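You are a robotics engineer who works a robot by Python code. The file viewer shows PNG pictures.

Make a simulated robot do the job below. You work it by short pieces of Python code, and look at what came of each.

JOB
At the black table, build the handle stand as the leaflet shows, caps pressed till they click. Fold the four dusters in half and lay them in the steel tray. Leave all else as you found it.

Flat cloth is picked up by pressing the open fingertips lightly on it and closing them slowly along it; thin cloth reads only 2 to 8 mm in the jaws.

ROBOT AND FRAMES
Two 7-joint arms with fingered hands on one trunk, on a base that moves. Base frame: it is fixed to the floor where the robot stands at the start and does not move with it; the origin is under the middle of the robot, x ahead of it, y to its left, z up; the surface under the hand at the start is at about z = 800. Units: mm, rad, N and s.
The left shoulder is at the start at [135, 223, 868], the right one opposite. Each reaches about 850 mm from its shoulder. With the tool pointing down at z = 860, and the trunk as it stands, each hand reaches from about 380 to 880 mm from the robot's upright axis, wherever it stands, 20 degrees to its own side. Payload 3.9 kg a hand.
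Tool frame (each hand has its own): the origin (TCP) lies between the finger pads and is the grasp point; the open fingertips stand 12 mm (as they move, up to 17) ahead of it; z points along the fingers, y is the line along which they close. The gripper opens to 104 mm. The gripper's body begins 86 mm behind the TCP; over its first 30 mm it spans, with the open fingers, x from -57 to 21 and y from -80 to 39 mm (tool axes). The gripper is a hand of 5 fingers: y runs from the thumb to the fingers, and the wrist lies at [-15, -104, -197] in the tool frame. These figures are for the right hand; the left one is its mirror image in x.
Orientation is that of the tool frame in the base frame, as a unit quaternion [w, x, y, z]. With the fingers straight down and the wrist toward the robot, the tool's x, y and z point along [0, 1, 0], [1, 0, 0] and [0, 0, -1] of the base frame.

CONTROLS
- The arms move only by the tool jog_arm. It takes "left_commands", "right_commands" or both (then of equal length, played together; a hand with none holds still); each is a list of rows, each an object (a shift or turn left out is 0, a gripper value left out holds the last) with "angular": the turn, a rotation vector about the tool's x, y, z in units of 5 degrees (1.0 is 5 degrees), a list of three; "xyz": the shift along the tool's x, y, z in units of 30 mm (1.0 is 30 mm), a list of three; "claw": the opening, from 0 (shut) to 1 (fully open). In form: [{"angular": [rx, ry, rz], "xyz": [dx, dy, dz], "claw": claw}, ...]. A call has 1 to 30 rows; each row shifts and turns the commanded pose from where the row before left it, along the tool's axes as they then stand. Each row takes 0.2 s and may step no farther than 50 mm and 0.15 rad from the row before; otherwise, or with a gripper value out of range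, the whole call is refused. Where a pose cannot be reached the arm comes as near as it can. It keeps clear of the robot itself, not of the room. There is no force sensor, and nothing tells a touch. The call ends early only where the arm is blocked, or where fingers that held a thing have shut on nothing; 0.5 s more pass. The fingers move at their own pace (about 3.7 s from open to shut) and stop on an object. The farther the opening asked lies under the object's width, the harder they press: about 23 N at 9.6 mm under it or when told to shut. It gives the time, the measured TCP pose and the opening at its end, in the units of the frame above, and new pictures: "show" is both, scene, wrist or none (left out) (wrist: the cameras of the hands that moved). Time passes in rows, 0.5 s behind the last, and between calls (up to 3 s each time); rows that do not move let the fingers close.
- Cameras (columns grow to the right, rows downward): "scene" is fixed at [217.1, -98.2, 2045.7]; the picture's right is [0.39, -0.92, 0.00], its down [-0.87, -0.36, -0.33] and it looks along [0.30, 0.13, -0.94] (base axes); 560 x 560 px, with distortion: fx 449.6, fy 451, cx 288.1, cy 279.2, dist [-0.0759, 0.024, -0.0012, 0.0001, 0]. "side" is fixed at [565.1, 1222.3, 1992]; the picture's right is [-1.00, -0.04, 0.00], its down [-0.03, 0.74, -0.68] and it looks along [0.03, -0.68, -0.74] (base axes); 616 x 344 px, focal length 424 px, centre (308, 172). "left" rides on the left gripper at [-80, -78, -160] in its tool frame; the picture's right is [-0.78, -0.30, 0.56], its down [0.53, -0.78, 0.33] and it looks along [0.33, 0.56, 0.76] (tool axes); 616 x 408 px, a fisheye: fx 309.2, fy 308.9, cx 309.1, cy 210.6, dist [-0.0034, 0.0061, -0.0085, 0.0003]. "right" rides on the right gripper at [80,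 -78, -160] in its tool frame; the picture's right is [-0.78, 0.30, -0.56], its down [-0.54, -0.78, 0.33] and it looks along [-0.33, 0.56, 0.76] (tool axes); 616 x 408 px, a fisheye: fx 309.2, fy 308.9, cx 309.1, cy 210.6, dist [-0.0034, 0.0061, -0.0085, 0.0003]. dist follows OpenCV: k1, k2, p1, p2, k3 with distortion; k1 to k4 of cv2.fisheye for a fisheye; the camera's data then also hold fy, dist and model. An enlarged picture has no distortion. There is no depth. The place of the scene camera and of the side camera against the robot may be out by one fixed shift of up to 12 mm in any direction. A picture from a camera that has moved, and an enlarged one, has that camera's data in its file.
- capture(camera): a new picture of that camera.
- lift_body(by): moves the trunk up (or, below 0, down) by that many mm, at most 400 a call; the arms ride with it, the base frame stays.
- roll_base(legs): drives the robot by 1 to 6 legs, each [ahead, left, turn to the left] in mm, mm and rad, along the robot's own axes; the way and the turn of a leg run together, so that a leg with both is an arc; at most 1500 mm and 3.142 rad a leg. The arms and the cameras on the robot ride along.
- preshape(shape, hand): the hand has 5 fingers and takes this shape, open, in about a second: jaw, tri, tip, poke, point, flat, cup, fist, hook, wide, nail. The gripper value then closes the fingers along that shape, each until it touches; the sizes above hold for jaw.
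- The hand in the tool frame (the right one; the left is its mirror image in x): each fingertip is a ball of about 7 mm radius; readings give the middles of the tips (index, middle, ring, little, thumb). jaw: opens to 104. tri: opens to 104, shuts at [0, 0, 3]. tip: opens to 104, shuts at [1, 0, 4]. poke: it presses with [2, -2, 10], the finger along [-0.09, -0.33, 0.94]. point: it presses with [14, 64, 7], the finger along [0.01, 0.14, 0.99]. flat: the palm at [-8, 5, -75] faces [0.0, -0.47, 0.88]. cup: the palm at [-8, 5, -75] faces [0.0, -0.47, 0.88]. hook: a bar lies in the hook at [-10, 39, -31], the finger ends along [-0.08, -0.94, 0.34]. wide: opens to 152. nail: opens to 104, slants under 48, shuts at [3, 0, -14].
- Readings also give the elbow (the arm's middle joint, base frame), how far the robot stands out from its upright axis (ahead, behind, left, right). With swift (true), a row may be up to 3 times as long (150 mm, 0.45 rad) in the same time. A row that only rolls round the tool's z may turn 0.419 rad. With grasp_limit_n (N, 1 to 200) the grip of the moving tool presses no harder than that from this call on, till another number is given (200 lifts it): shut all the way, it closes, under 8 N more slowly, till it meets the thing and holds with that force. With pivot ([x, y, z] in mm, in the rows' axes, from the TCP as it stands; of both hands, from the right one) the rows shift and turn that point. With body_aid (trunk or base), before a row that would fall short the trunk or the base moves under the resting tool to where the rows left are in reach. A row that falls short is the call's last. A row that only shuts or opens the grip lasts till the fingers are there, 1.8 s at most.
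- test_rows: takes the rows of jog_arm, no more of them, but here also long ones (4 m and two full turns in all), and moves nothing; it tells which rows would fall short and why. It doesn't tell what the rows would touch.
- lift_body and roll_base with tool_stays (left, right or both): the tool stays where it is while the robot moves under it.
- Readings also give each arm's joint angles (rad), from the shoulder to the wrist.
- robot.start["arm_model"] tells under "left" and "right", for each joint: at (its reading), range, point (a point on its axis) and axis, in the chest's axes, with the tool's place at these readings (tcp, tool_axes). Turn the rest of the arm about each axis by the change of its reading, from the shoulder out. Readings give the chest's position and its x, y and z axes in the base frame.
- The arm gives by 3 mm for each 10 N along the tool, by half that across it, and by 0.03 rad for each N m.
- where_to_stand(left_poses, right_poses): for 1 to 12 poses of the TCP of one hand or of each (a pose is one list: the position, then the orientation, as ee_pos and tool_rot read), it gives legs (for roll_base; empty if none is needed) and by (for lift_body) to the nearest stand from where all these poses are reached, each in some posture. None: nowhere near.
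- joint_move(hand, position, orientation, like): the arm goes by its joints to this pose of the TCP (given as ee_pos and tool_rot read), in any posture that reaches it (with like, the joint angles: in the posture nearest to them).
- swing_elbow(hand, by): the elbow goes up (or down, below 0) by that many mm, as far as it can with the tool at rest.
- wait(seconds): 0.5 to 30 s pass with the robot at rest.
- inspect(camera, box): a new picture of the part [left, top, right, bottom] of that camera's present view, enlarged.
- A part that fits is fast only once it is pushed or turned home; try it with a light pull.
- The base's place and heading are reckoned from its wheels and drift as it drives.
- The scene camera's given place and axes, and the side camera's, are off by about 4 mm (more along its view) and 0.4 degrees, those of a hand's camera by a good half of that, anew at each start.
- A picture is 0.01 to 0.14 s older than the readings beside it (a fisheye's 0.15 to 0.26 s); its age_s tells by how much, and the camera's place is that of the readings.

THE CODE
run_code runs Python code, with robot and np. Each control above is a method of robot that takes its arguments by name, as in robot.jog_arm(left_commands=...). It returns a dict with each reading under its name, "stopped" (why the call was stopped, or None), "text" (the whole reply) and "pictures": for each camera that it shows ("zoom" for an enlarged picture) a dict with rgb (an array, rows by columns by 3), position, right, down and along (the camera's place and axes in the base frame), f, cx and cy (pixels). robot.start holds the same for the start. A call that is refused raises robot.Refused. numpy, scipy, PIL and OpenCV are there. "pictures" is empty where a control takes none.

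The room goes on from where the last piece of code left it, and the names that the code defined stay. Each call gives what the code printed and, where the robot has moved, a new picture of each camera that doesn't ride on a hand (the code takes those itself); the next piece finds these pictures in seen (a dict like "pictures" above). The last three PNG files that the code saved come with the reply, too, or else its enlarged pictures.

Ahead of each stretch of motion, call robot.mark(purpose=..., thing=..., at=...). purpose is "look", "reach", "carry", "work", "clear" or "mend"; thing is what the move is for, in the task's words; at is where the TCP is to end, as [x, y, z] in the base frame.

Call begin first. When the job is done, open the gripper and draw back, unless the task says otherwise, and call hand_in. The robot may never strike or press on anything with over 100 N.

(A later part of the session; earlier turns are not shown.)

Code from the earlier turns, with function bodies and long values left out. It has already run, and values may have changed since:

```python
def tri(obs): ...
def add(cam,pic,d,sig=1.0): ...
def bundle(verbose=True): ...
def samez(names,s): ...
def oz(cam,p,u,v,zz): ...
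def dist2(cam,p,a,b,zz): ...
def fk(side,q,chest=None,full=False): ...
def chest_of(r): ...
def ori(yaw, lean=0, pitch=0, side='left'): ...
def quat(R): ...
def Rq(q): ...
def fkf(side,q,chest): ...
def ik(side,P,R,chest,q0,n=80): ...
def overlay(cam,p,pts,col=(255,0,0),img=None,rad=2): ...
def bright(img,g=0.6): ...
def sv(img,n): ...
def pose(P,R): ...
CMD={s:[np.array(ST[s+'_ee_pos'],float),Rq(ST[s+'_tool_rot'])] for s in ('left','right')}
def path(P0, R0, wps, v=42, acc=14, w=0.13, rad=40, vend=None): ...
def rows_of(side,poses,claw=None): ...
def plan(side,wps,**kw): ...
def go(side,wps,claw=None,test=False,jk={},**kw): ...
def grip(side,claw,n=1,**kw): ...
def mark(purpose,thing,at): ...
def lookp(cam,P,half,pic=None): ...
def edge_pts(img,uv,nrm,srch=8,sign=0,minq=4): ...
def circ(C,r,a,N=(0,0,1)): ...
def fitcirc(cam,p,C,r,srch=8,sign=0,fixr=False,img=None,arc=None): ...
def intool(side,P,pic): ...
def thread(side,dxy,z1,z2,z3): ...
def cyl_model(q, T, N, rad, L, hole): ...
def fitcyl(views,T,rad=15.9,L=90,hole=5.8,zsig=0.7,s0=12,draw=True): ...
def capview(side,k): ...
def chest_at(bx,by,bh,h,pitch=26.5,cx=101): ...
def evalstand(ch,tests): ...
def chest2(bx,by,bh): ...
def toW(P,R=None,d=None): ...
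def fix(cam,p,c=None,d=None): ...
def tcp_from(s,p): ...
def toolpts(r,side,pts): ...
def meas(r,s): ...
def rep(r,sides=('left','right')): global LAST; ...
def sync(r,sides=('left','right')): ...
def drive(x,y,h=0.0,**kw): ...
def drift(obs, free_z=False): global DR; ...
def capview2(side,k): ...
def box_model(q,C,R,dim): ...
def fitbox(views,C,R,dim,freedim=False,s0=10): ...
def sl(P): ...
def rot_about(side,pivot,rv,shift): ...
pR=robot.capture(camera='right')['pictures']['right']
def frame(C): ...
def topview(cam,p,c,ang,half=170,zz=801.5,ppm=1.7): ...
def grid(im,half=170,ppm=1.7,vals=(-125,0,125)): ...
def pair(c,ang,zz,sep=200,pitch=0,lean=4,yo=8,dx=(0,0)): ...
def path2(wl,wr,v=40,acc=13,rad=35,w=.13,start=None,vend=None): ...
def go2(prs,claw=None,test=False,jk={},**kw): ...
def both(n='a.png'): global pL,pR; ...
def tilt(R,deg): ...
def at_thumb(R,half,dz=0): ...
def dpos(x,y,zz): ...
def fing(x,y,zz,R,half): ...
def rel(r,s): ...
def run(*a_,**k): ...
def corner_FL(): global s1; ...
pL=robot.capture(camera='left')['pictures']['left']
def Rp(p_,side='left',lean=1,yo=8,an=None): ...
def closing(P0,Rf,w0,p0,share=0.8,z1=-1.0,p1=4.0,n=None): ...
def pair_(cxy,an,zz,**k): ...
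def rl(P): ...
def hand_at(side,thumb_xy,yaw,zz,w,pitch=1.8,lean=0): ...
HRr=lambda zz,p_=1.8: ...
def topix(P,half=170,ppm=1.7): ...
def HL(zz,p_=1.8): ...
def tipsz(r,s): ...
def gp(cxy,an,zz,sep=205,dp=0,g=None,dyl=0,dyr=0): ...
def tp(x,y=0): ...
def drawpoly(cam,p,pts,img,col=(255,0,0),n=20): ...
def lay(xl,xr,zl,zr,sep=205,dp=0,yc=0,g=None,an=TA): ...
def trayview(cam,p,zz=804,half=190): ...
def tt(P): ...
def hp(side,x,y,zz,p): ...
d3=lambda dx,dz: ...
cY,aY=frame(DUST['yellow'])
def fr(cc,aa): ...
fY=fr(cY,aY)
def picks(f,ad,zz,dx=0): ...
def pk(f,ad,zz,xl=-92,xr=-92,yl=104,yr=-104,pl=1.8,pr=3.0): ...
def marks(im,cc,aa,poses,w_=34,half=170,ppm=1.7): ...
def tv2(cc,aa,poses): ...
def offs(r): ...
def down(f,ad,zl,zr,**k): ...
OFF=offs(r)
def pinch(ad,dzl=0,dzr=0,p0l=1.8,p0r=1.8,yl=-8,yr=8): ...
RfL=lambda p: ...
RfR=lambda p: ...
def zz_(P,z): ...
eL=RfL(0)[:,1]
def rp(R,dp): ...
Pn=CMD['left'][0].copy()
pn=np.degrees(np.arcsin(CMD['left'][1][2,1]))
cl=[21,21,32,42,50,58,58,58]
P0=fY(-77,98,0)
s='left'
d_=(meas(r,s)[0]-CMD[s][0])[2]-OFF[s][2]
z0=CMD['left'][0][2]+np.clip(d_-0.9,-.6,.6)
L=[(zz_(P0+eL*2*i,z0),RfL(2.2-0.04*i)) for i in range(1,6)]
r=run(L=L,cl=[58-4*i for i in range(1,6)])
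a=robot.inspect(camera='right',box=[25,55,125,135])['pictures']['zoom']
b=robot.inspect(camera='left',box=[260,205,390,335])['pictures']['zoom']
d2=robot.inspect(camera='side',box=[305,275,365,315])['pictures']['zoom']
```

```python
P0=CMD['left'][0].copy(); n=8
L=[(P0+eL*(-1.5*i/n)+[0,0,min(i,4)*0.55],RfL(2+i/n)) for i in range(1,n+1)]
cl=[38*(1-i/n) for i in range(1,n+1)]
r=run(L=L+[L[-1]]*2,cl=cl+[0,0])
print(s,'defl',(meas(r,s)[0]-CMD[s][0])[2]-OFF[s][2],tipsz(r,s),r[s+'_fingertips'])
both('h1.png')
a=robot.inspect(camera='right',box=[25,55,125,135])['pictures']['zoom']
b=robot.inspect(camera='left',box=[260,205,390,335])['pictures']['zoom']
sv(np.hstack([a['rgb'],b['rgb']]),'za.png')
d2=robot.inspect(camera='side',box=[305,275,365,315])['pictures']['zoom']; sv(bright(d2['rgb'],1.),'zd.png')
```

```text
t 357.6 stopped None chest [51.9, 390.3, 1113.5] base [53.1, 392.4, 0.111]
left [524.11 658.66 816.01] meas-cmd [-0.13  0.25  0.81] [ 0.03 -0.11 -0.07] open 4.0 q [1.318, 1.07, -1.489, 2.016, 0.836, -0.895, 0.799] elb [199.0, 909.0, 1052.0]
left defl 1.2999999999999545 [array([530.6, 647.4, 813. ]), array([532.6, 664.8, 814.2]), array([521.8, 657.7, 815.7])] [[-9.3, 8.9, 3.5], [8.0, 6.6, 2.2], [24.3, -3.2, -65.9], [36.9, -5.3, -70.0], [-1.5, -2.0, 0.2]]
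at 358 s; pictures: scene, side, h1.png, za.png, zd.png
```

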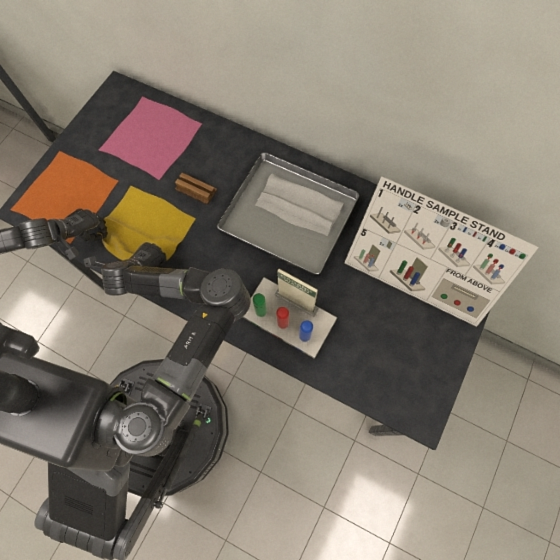

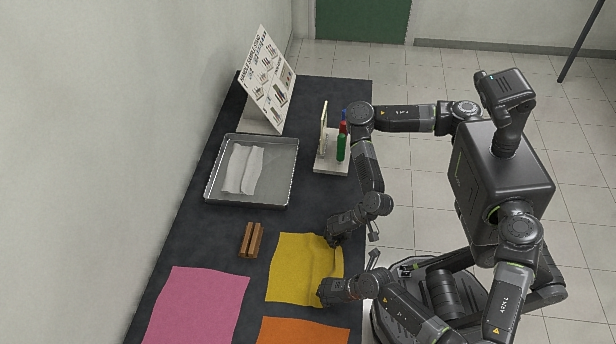

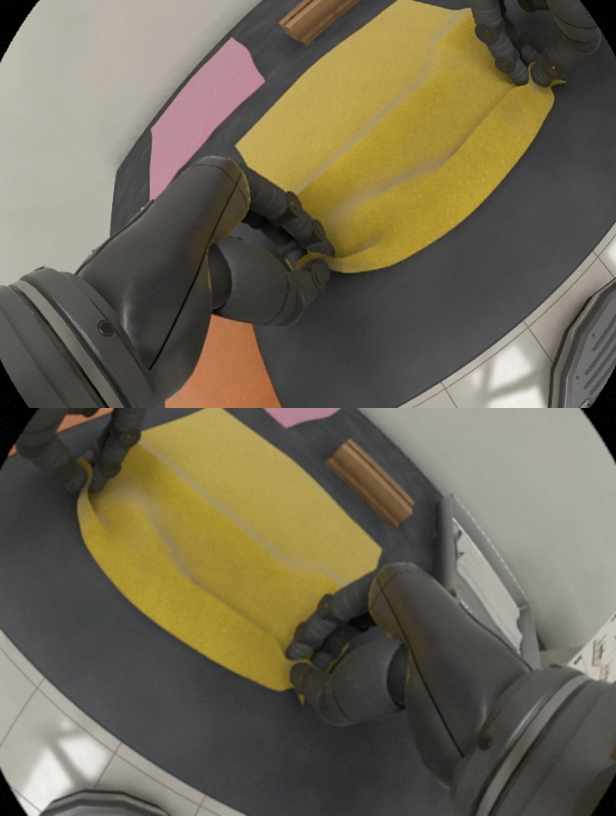

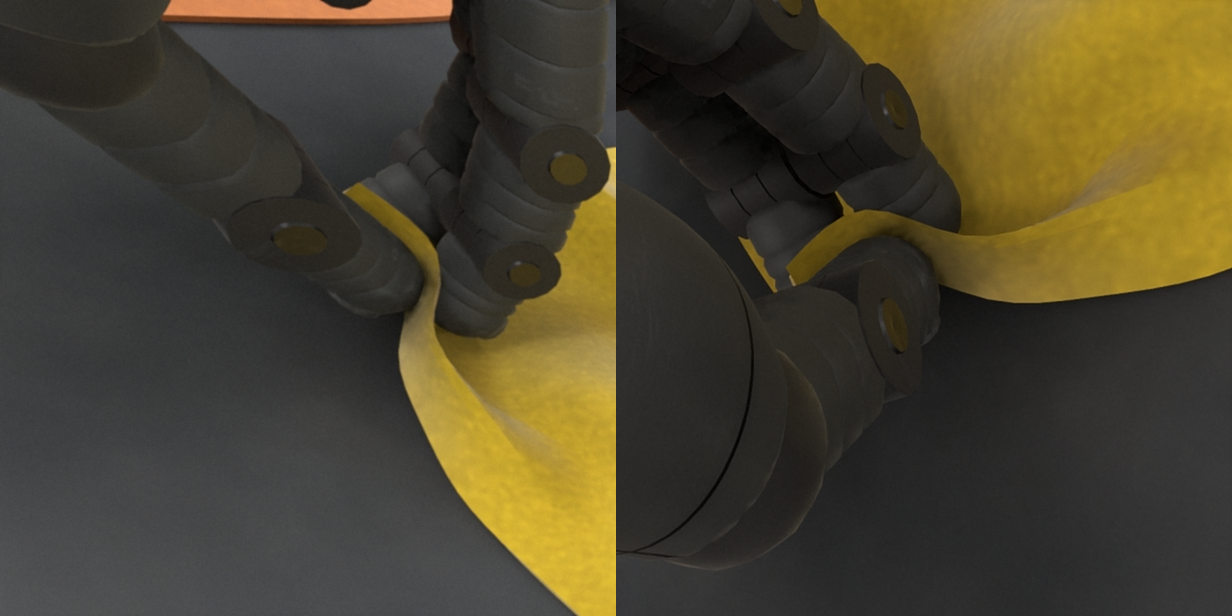

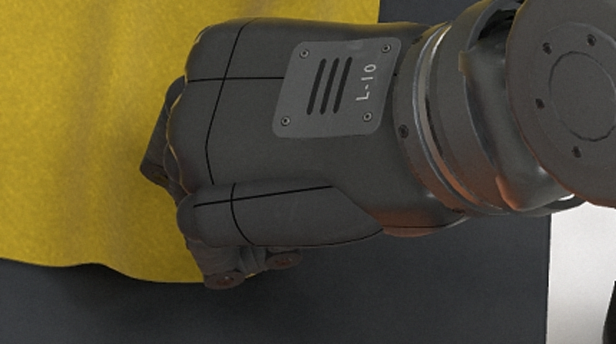

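```python
G=dict(yl=-8,yr=8,pl=3.,pr=3.,dzr=0,dzl=0)
w=[gp((522,559),-4.8,850,sep=201),gp((575,552),-4,960,sep=206),gp((625,535),-2,1080,sep=208),gp((632,400),1.9,1120,sep=208)]
go2(w,claw=0,test=True,v=30,acc=8)
mark('carry','yellow duster',w[-1]['left'][0])
r=go2(w,claw=0,v=30,acc=8)
r=robot.wait(seconds=0.5)
both('h1.png')
d2=robot.inspect(camera='side',box=[260,130,370,260])['pictures']['zoom']; sv(bright(d2['rgb'],1.),'zd.png')
```

```text
every row is in reach
left fingertips at the last pose, as now bent (base frame): [[632.0, 493.0, 1116.0], [632.0, 511.0, 1118.0], [620.0, 529.0, 1185.0], [619.0, 542.0, 1189.0], [623.0, 502.0, 1119.0]]
right fingertips at the last pose, as now bent (base frame): [[639.0, 307.0, 1117.0], [640.0, 289.0, 1118.0], [629.0, 269.0, 1185.0], [629.0, 257.0, 1189.0], [630.0, 297.0, 1120.0]] rows 18
t 362.5 stopped None chest [52.5, 388.7, 1115.8] base [53.0, 392.4, 0.111]
left [ 627.66  504.69 1119.61] meas-cmd [-0.89  0.75 -0.39] [0.16 0.07 0.01] open 0.0 q [1.943, 0.41, -1.339, 1.466, 1.267, -1.473, 0.838] elb [346.0, 760.0, 1202.0]
right [ 634.31  295.48 1120.01] meas-cmd [-1.13 -0.58  0.01] [ 0.23 -0.07 -0.01] open 5.0 q [2.021, 0.681, -1.436, 1.639, -1.815, 1.47, -2.241] elb [383.0, 9.0, 1209.0]
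at 363 s; pictures: scene, side, h1.png, zd.png
```

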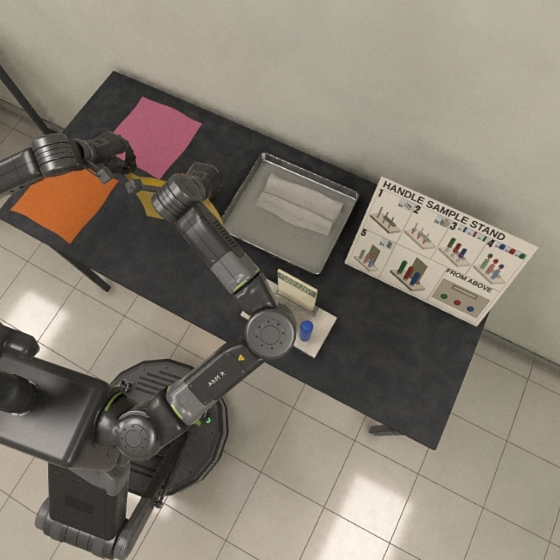

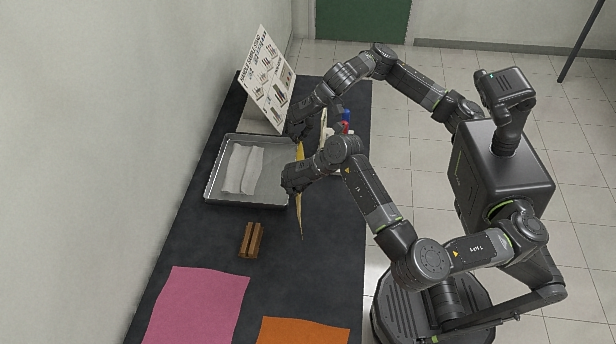

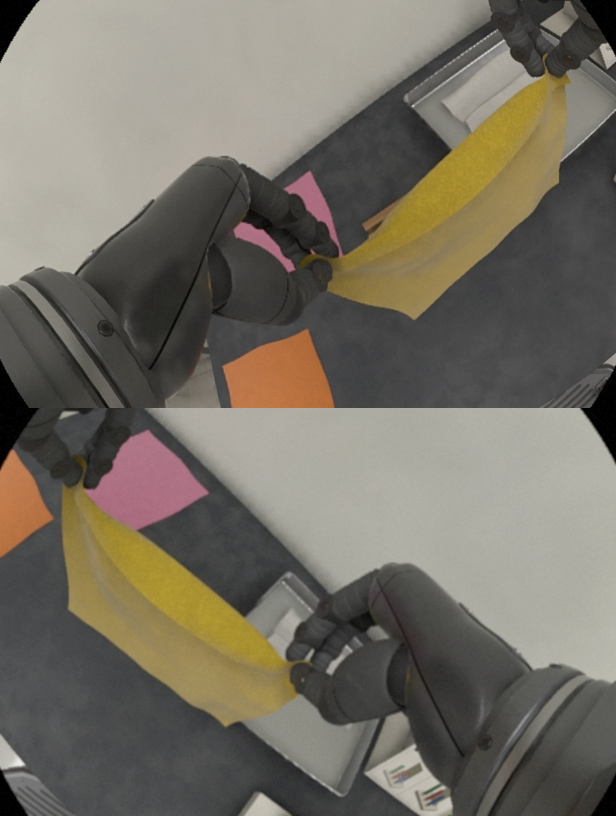

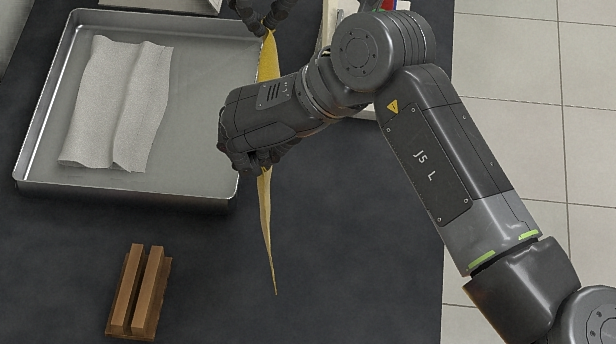

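```python
P1,e1=tri([(fix('left',pL),414,319),(fix('right',pR),69,202),(fix('side',d2),276,295)]); print(P1,e1,P1-meas(r,'left')[0])
P2,e2=tri([(fix('left',pL),558,183),(fix('right',pR),227,319)]); print(P2,e2,P2-meas(r,'right')[0])
mark('carry','yellow duster',[812,248,1120])
r=drive(236,192,0.9)
r=robot.wait(seconds=0.5)
both('h1.png')
e=robot.inspect(camera='scene',box=[200,120,380,300])['pictures']['zoom']; sv(bright(e['rgb'],1.),'zc.png')
d2=robot.inspect(camera='side',box=[190,90,320,210])['pictures']['zoom']; sv(bright(d2['rgb'],.9),'zd.png')
```

```text
[614.24 512.43 896.96] [1.61 1.55 0.21] [ -13.52    7.74 -222.65]
[638.49 259.53 886.81] [0.24 0.24] [   4.18  -35.95 -233.1 ]
t 365.8 stopped None chest [223.0, 177.3, 1115.8] base [224.5, 177.9, 0.022]
left [ 806.12  241.19 1118.91] meas-cmd [0. 0. 0.] [0. 0. 0.] open 0.0 q [1.941, 0.41, -1.339, 1.464, 1.267, -1.473, 0.838] elb [548.0, 521.0, 1202.0]
right [ 794.28   32.81 1119.21] meas-cmd [0. 0. 0.] [0. 0. 0.] open 5.0 q [2.021, 0.679, -1.438, 1.635, -1.817, 1.471, -2.243] elb [518.0, -228.0, 1209.0]
at 369 s; pictures: scene, side, h1.png, zc.png, zd.png
```

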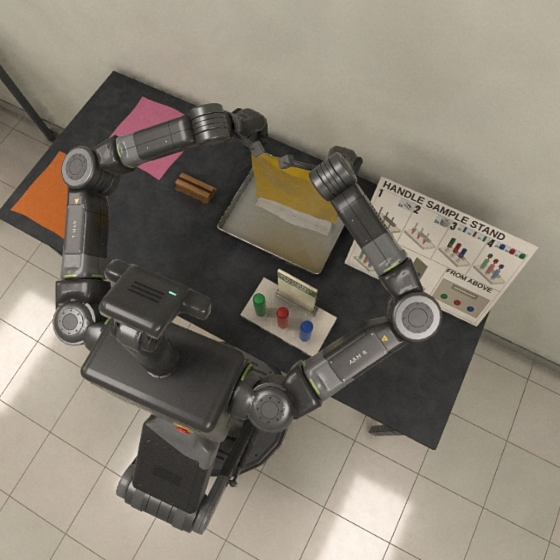

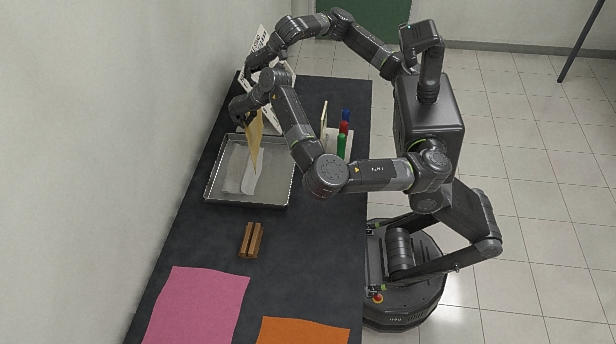

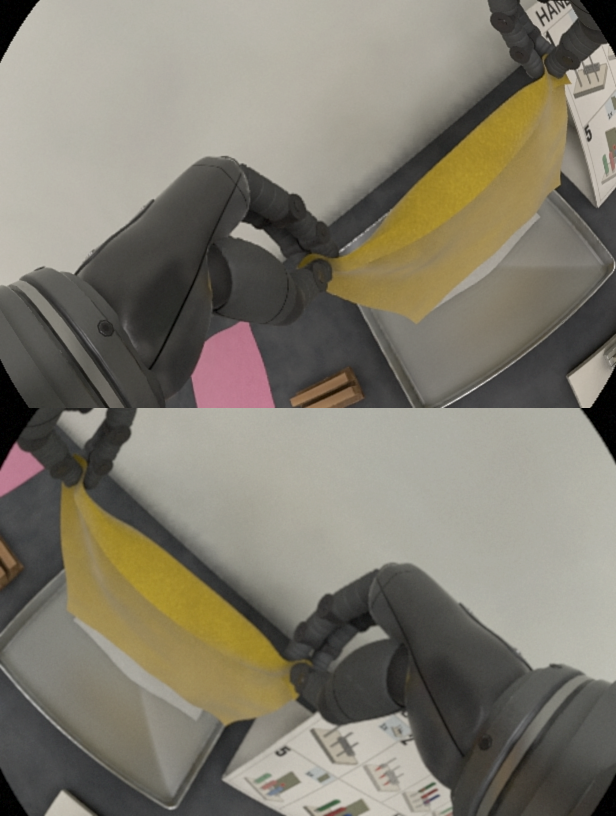

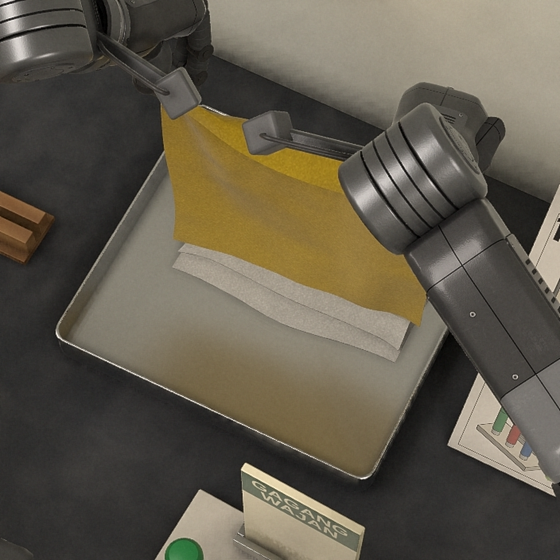

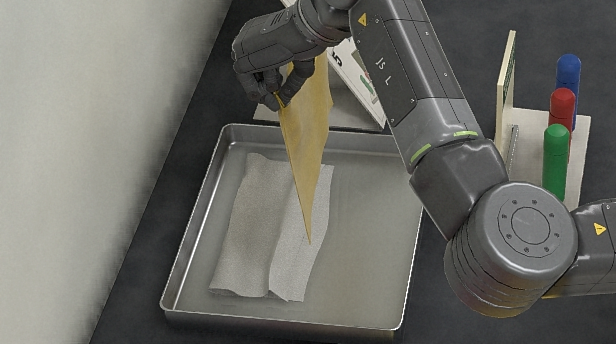

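```python
a=robot.inspect(camera='right',box=[0,150,300,408])['pictures']['zoom']
b=robot.inspect(camera='left',box=[340,140,616,408])['pictures']['zoom']
RIM2=np.array([np.r_[tp(x,y),838] for x,y in[(-147,170),(147,170),(147,-170),(-147,-170)]])
sv(np.hstack([drawpoly('right',a,RIM2,bright(a['rgb'],1.1).copy()),drawpoly('left',b,RIM2,bright(b['rgb'],1.1).copy())]),'za.png')
print('grey corners scene',tt(oz('scene',e,172,267,806.5)),tt(oz('scene',e,398,360,806.5)))
print('grey corners left',tt(oz('left',pL,537,213,806.5)),'right',tt(oz('right',pR,196,720-408,806.5)),tt(oz('right',pR,74,620-408,806.5)))
print('hand-only',[tt(tri(o)[0]) for o in([(fix('left',pL),417,323),(fix('right',pR),68,203)],[(fix('left',pL),559,185),(fix('right',pR),225,318)])])
print('fixed',tt(tri([(fix('scene',e),175,237),(fix('side',d2),310,245)])[0]),tt(tri([(fix('scene',e),422,326),(fix('right',pR),225,318),(fix('left',pL),559,185)])[0]))
print(tt(meas(r,'left')[0]),tt(meas(r,'right')[0]))
```

```text
grey corners scene [-17.  107.9 806.5] [  -9.4 -139.8  806.5]
grey corners left [  -3.  -134.   806.5] right [ -11.  -133.4  806.5] [-16.6 109.7 806.5]
hand-only [array([-32.5,  96.6, 887.1]), array([ -17.3, -153.1,  898.3])]
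fixed [-30.1  91.2 897. ] [ -15.2 -154.5  897.9]
[ -17.2   86.3 1119.4] [ -16.  -122.5 1119.7]
at 369 s; pictures: za.png
```

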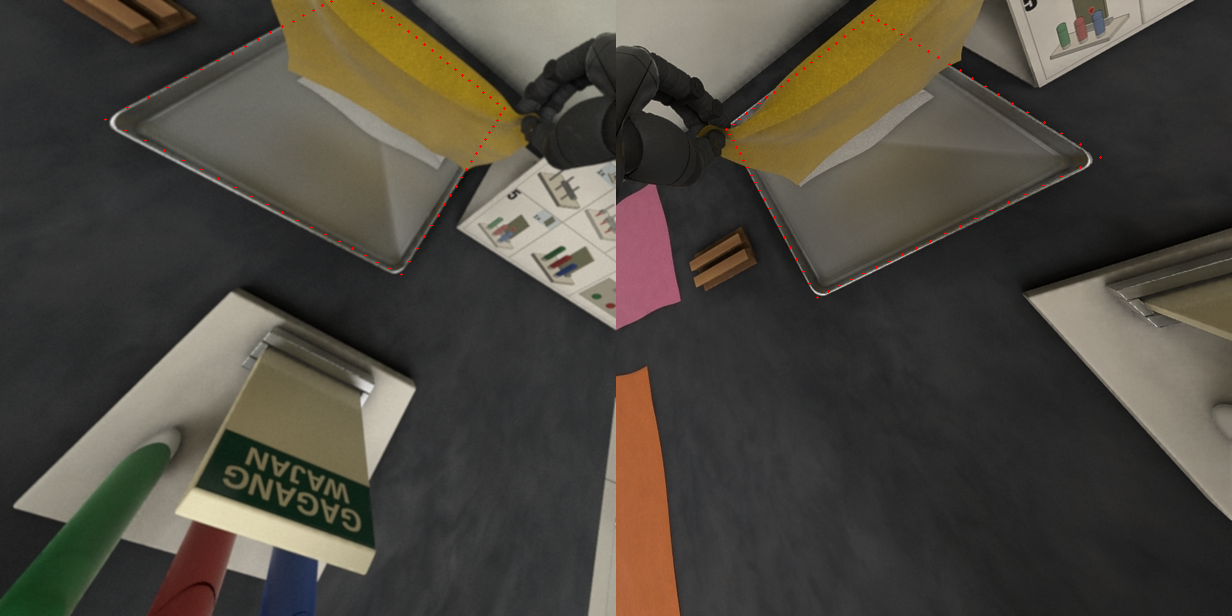

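```python
w=[lay(-3,-13,1073,1062,sep=208,yc=-9),lay(5,-6,1037,1026,sep=208,yc=-9),lay(127,127,917,906,sep=208,yc=-9)]
go2(w,claw=0,test=True,v=22,acc=7,rad=25)
mark('work','yellow duster',w[-1]['left'][0])
r=go2(w,claw=0,v=22,acc=7,rad=25)
both('h1.png')
e=robot.inspect(camera='scene',box=[215,130,375,290])['pictures']['zoom']
d2=robot.inspect(camera='side',box=[190,110,310,215])['pictures']['zoom']; sv(bright(d2['rgb'],1.),'zd.png')
sv(np.hstack([bright(trayview('scene',e,809),1.1),bright(trayview('left',pL,809),1.1)]),'t.png')
```

```text
every row is in reach
left fingertips at the last pose, as now bent (base frame): [[952.0, 230.0, 914.0], [953.0, 248.0, 914.0], [945.0, 268.0, 983.0], [945.0, 280.0, 987.0], [945.0, 240.0, 917.0]]
right fingertips at the last pose, as now bent (base frame): [[943.0, 46.0, 904.0], [942.0, 27.0, 905.0], [929.0, 9.0, 973.0], [928.0, -3.0, 976.0], [932.0, 37.0, 907.0]] rows 15
t 372.0 stopped None chest [223.5, 178.0, 1116.2] base [224.5, 177.9, 0.022]
left [949.33 242.36 917.11] meas-cmd [-0.38  0.66  0.11] [-0.05 -0.25 -0.1 ] open 0.0 q [1.6, 0.169, -1.424, 0.841, 1.101, -1.0, 0.527] elb [580.0, 445.0, 1095.0]
right [936.78  35.08 906.51] meas-cmd [0.12 0.68 0.51] [0.12 0.   0.29] open 5.0 q [1.639, 0.456, -1.567, 1.11, -2.032, 0.991, -2.41] elb [570.0, -163.0, 1106.0]
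at 372 s; pictures: scene, side, h1.png, zd.png, t.png
```

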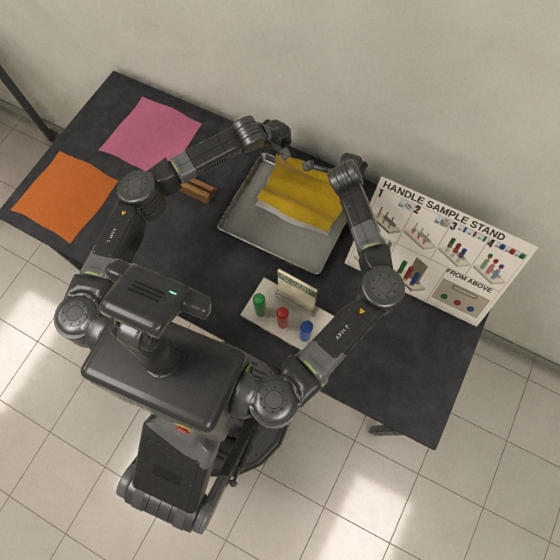

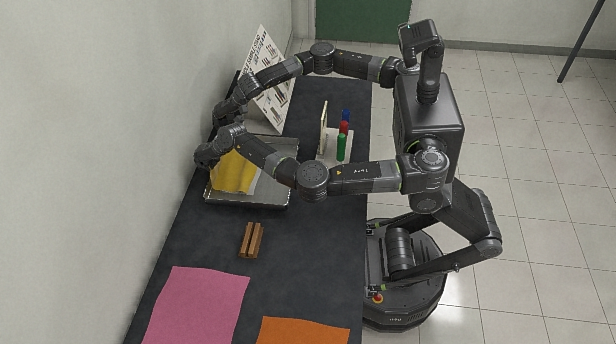

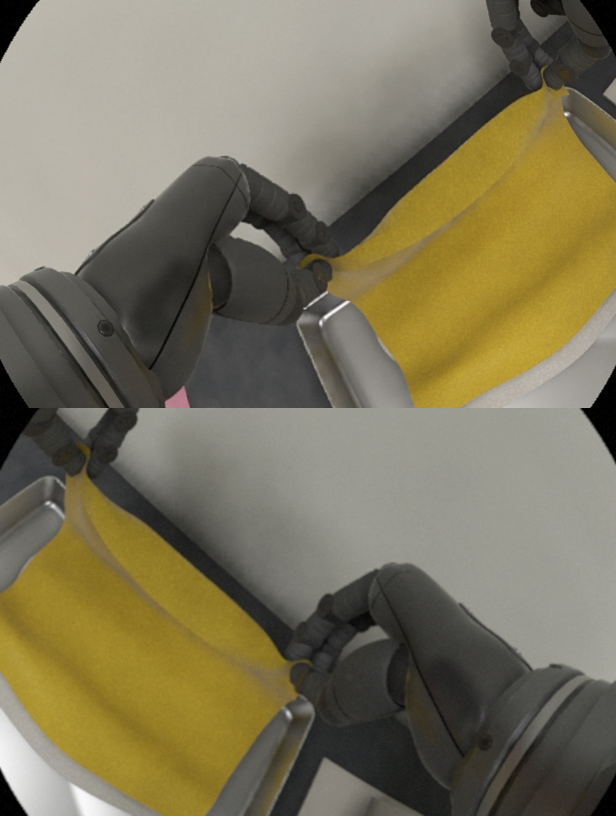

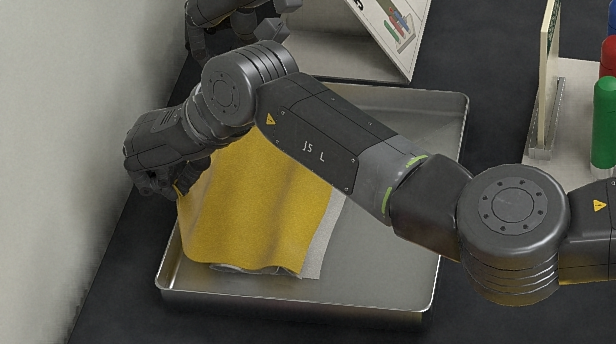

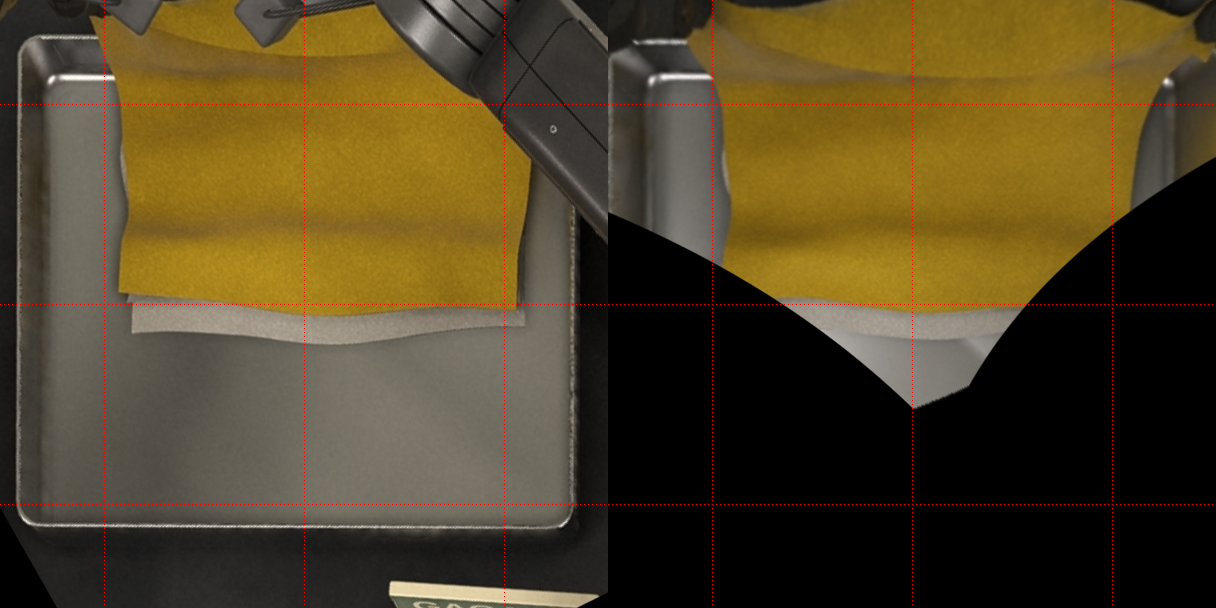

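```python
w=[lay(37,38,850,849,sep=209,yc=-6,dp=-11)]
mark('work','yellow duster',w[-1]['left'][0])
r=go2(w,claw=0,v=18,acc=6)
both('h1.png')
d2=robot.inspect(camera='side',box=[200,160,276,203])['pictures']['zoom']; sv(bright(d2['rgb'],1.),'zd.png')
sv(np.hstack([bright(trayview('left',pL,812),1.1),bright(trayview('right',pR,812),1.1)]),'t.png')
```

```text
t 374.5 stopped None chest [223.1, 178.0, 1115.9] base [224.5, 177.8, 0.022]
left [860.44 251.5  850.11] meas-cmd [0.33 0.52 0.11] [0.03 0.14 0.12] open 0.0 q [1.529, 0.319, -1.501, 1.185, 1.119, -1.148, 0.714] elb [567.0, 493.0, 1071.0]
right [847.5   42.82 849.31] meas-cmd [-0.49  0.49  0.31] [-0.11  0.03 -0.18] open 5.0 q [1.587, 0.553, -1.611, 1.388, -2.012, 1.134, -2.253] elb [556.0, -192.0, 1090.0]
at 375 s; pictures: scene, side, h1.png, zd.png, t.png
```

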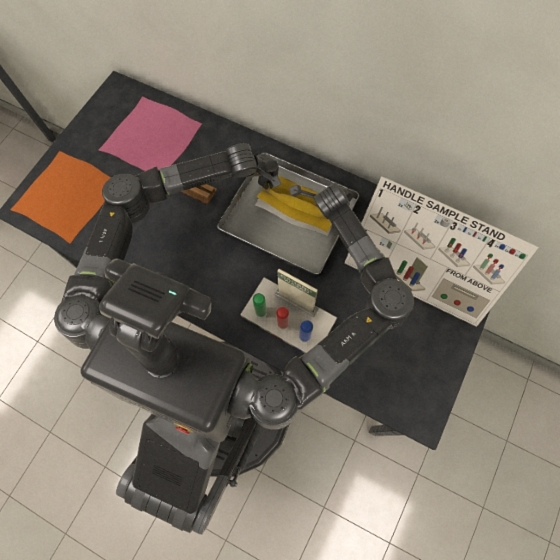

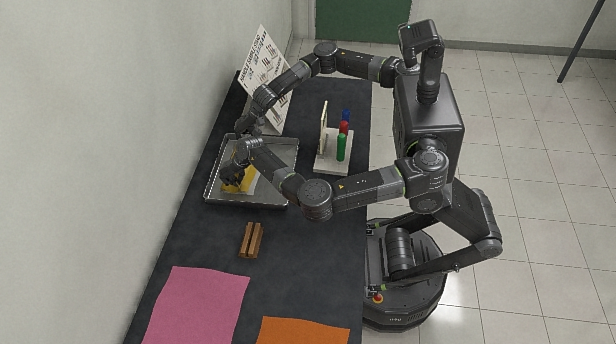

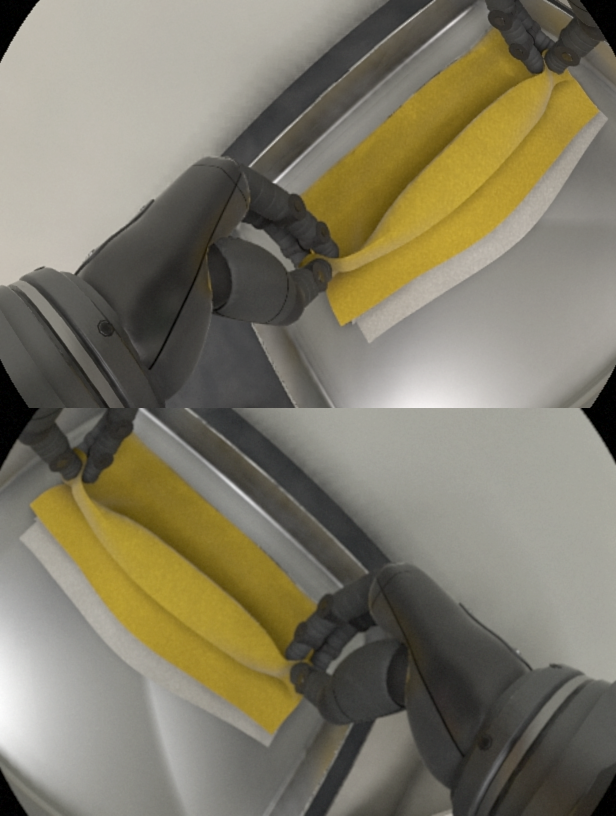

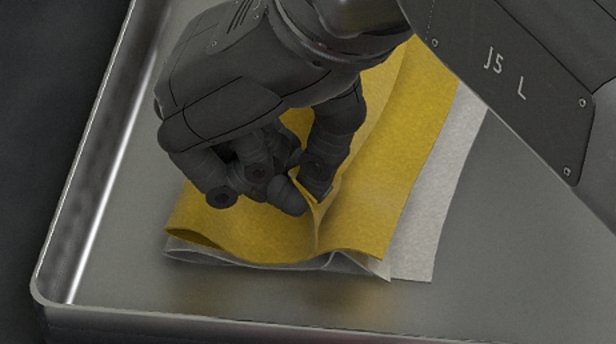

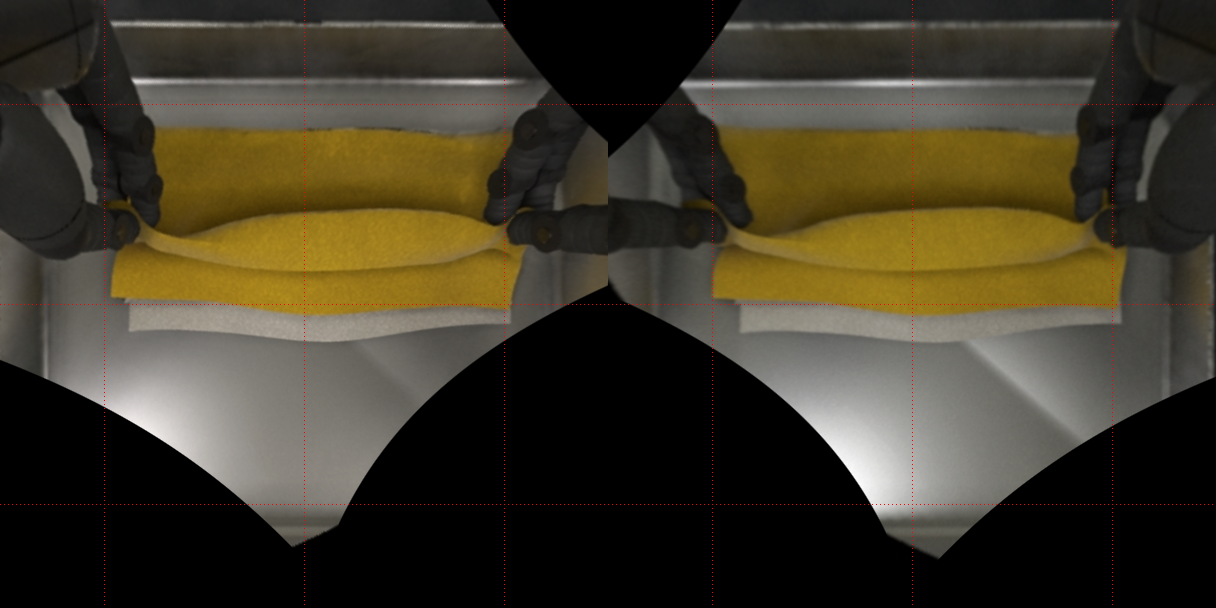

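```python
a=robot.inspect(camera='right',box=[25,25,135,135])['pictures']['zoom']
b=robot.inspect(camera='left',box=[500,20,610,130])['pictures']['zoom']
sv(np.hstack([bright(a['rgb'],.9),bright(b['rgb'],.9)]),'za.png')
a1=robot.inspect(camera='right',box=[230,220,350,340])['pictures']['zoom']
b1=robot.inspect(camera='left',box=[270,220,390,340])['pictures']['zoom']
sv(np.hstack([bright(b1['rgb'],.9),bright(a1['rgb'],.9)]),'zb.png')
d2=robot.inspect(camera='side',box=[216,174,260,199])['pictures']['zoom']; sv(bright(d2['rgb'],.9),'zd.png')
```

```text
at 375 s; pictures: za.png, zb.png, zd.png
```

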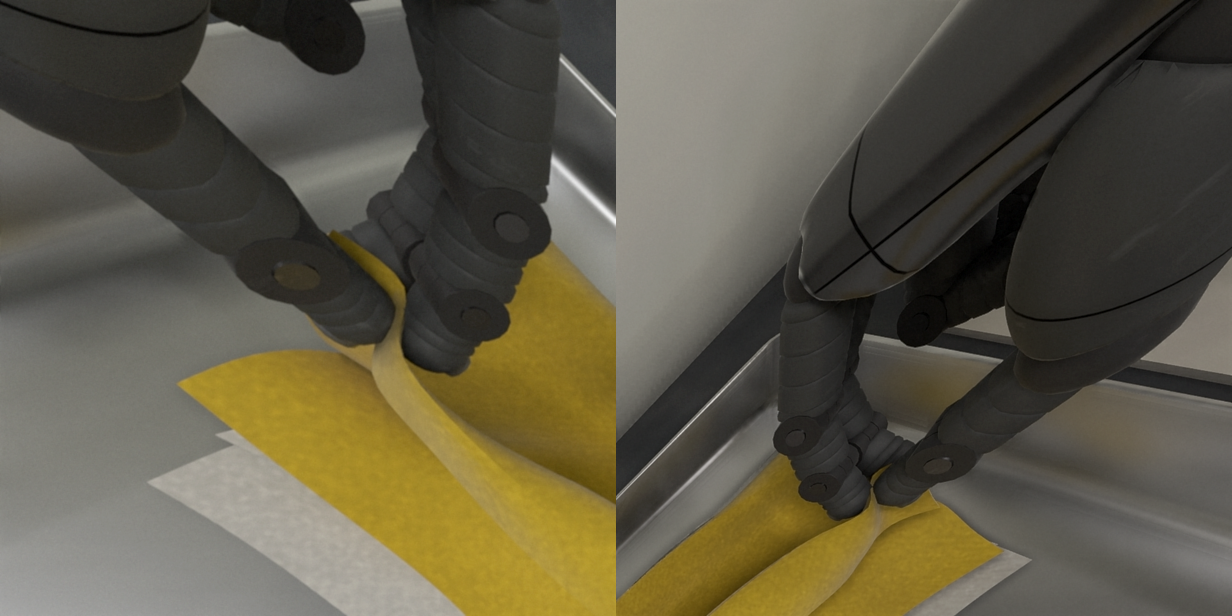

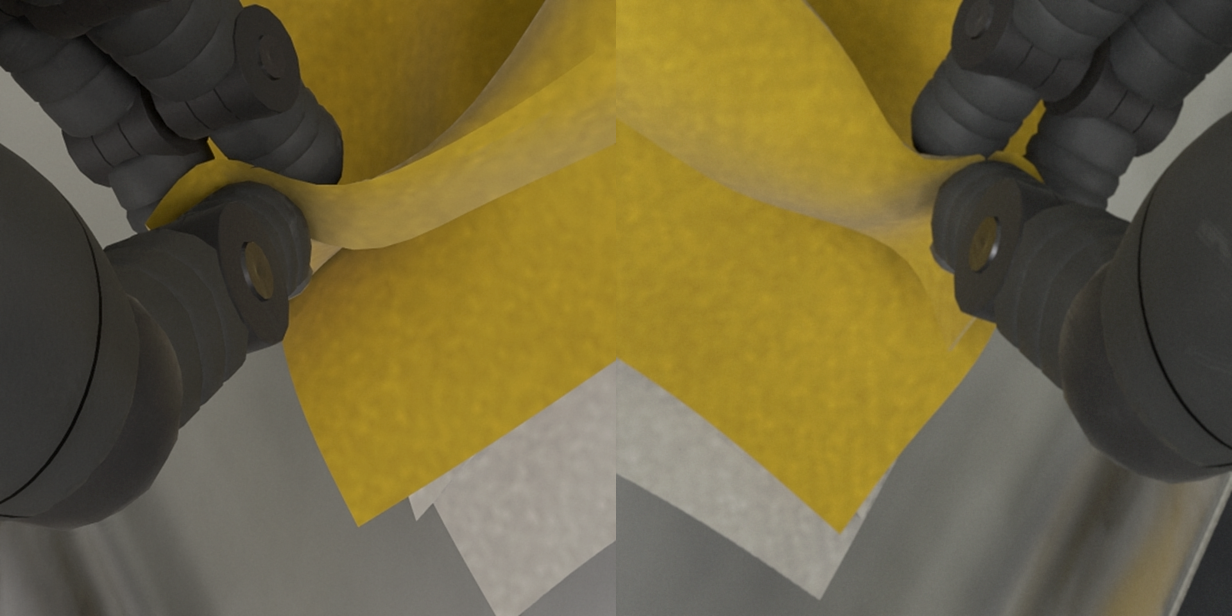

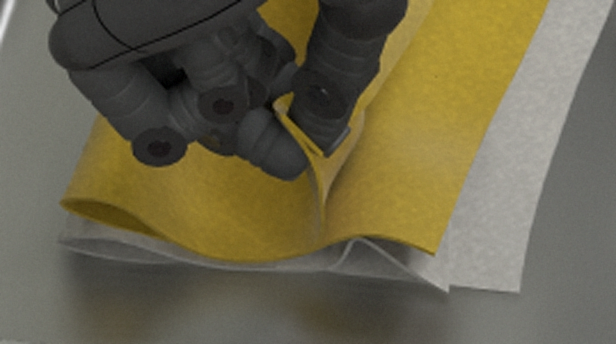

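```python
w=[lay(102,102,910,910,sep=208,yc=-6,dp=-4),lay(141,139,901,903,sep=208,yc=-6)]
w2=[lay(52,47,840,840,sep=209,yc=-6,dp=-13)]
mark('work','yellow duster',w2[-1]['left'][0])
r=go2(w,claw=0,v=20,acc=7,rad=25)
r=go2(w2,claw=0,v=18,acc=6)
both('h1.png')
d2=robot.inspect(camera='side',box=[206,168,262,200])['pictures']['zoom']; sv(bright(d2['rgb'],.9),'zd.png')
sv(np.hstack([bright(trayview('left',pL,815),1.1),bright(trayview('right',pR,815),1.1)]),'t.png')
```

```text
t 376.9 stopped None chest [223.6, 178.0, 1115.9] base [224.5, 177.9, 0.022]
left [964.03 244.33 901.01] meas-cmd [0.16 0.39 0.01] [-0.03 -0.09 -0.03] open 0.7 q [1.578, 0.108, -1.407, 0.696, 1.115, -0.951, 0.442] elb [581.0, 425.0, 1088.0]
right [948.29  37.46 903.91] meas-cmd [-0.53  0.96  0.91] [ 0.04  0.08 -0.11] open 5.0 q [1.634, 0.412, -1.562, 1.026, -2.018, 0.979, -2.449] elb [575.0, -150.0, 1104.0]
t 379.6 stopped None chest [223.1, 178.1, 1116.4] base [224.5, 177.9, 0.024]
left [875.54 250.28 839.41] meas-cmd [ 0.46  0.27 -0.59] [-0.26 -0.11  0.28] open 0.7 q [1.506, 0.253, -1.473, 1.035, 1.143, -1.141, 0.621] elb [572.0, 472.0, 1065.1]
right [856.8   43.11 840.71] meas-cmd [-0.17  1.31  0.71] [ 0.2   0.07 -0.28] open 5.0 q [1.571, 0.513, -1.602, 1.29, -1.967, 1.131, -2.32] elb [561.0, -180.0, 1085.0]
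at 380 s; pictures: scene, side, h1.png, zd.png, t.png
```

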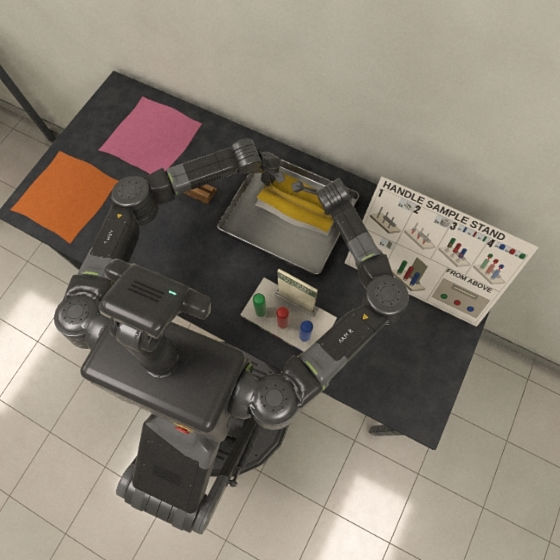

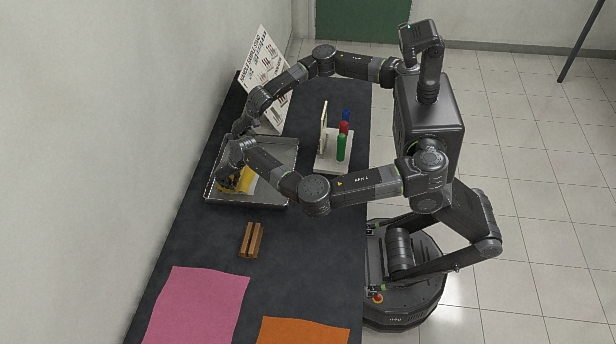

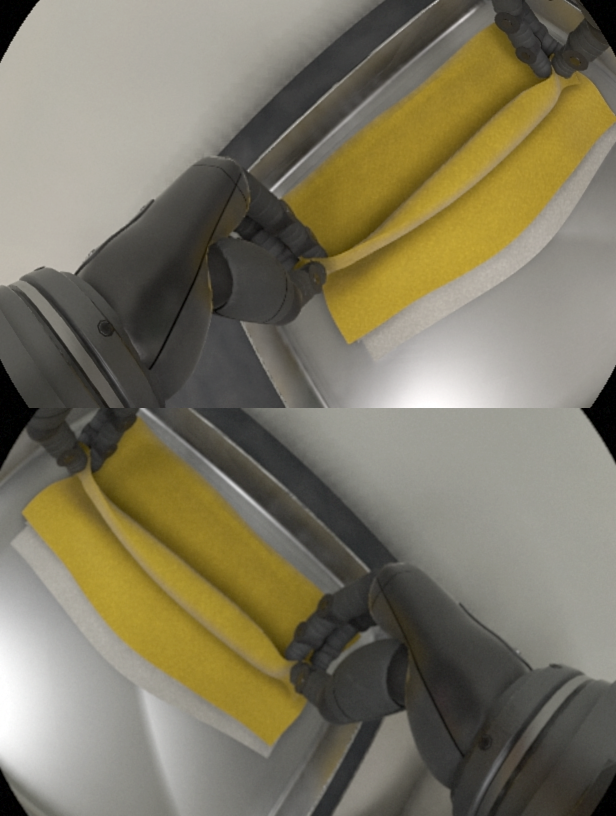

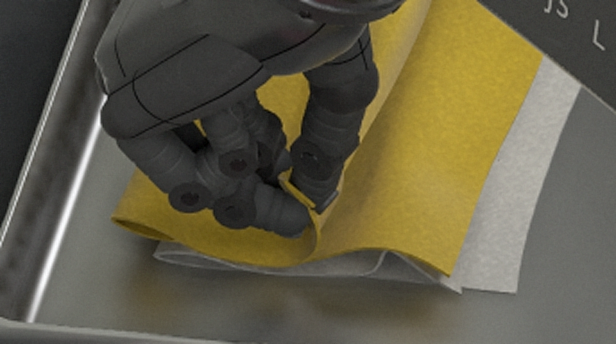

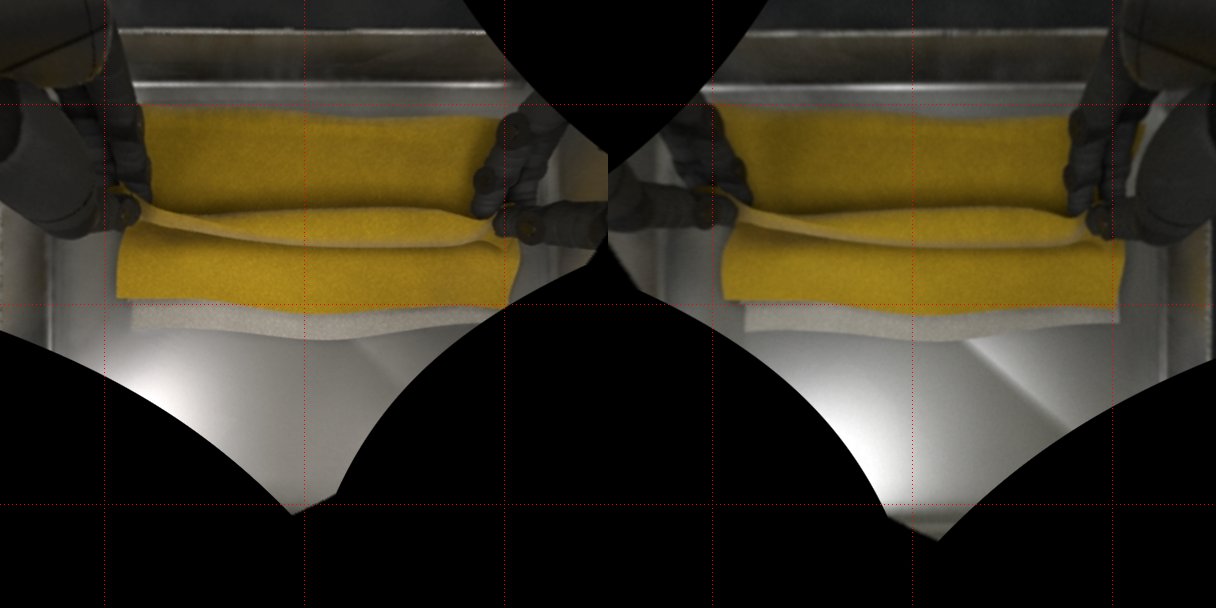

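```python
def release(xl,xr,zl,zr,sep,yc,dp0,dp1=2,W=46,dz=6,dx=-7,up=60,test=False):
    seq=[]
    for t in(.35,.7,1): seq.append((dx*t,dz*t,dp0+(dp1-dp0)*t,0))
    n=8
    for i in range(1,n+1): seq.append((dx-(W/2+4)*i/n,dz,dp1,W*i/n))
    x1=seq[-1][0]
    for d,xx in[(2,-3),(8,-7),(20,-10),(38,-12),(up-6,-12),(up,-12)]: seq.append((x1+xx,dz+d,dp1,W))
    rows=[lay(xl+x,xr+x,zl+z,zr+z,sep=sep,yc=yc,dp=p_) for x,z,p_,_ in seq]; cl=[s[3] for s in seq]
    if not test: mark('clear',THING,rows[-1]['left'][0])
    return run(L=[x['left'] for x in rows],R=[x['right'] for x in rows],cl=cl,cr=cl,test=test)
THING='yellow duster'
r=release(52,47,840,842,209,-6,-13)
both('h1.png')
d2=robot.inspect(camera='side',box=[206,168,262,200])['pictures']['zoom']; sv(bright(d2['rgb'],.9),'zd.png')
sv(np.hstack([bright(trayview('left',pL,815),1.1),bright(trayview('right',pR,815),1.1)]),'t.png')
```

```text
t 383.6 stopped None chest [222.6, 178.1, 1115.8] base [224.5, 177.9, 0.022]
left [829.34 252.95 906.01] meas-cmd [0.17 0.06 0.01] [-0.25 -0.11  0.12] open 44.6 q [1.573, 0.501, -1.501, 1.604, 0.89, -1.15, 1.005] elb [547.0, 549.0, 1087.0]
right [811.2   46.38 908.71] meas-cmd [0.14 1.69 0.71] [0.04 0.22 0.05] open 45.9 q [1.658, 0.71, -1.609, 1.778, -2.244, 1.178, -1.981] elb [530.0, -237.0, 1110.0]
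at 384 s; pictures: scene, side, h1.png, zd.png, t.png
```

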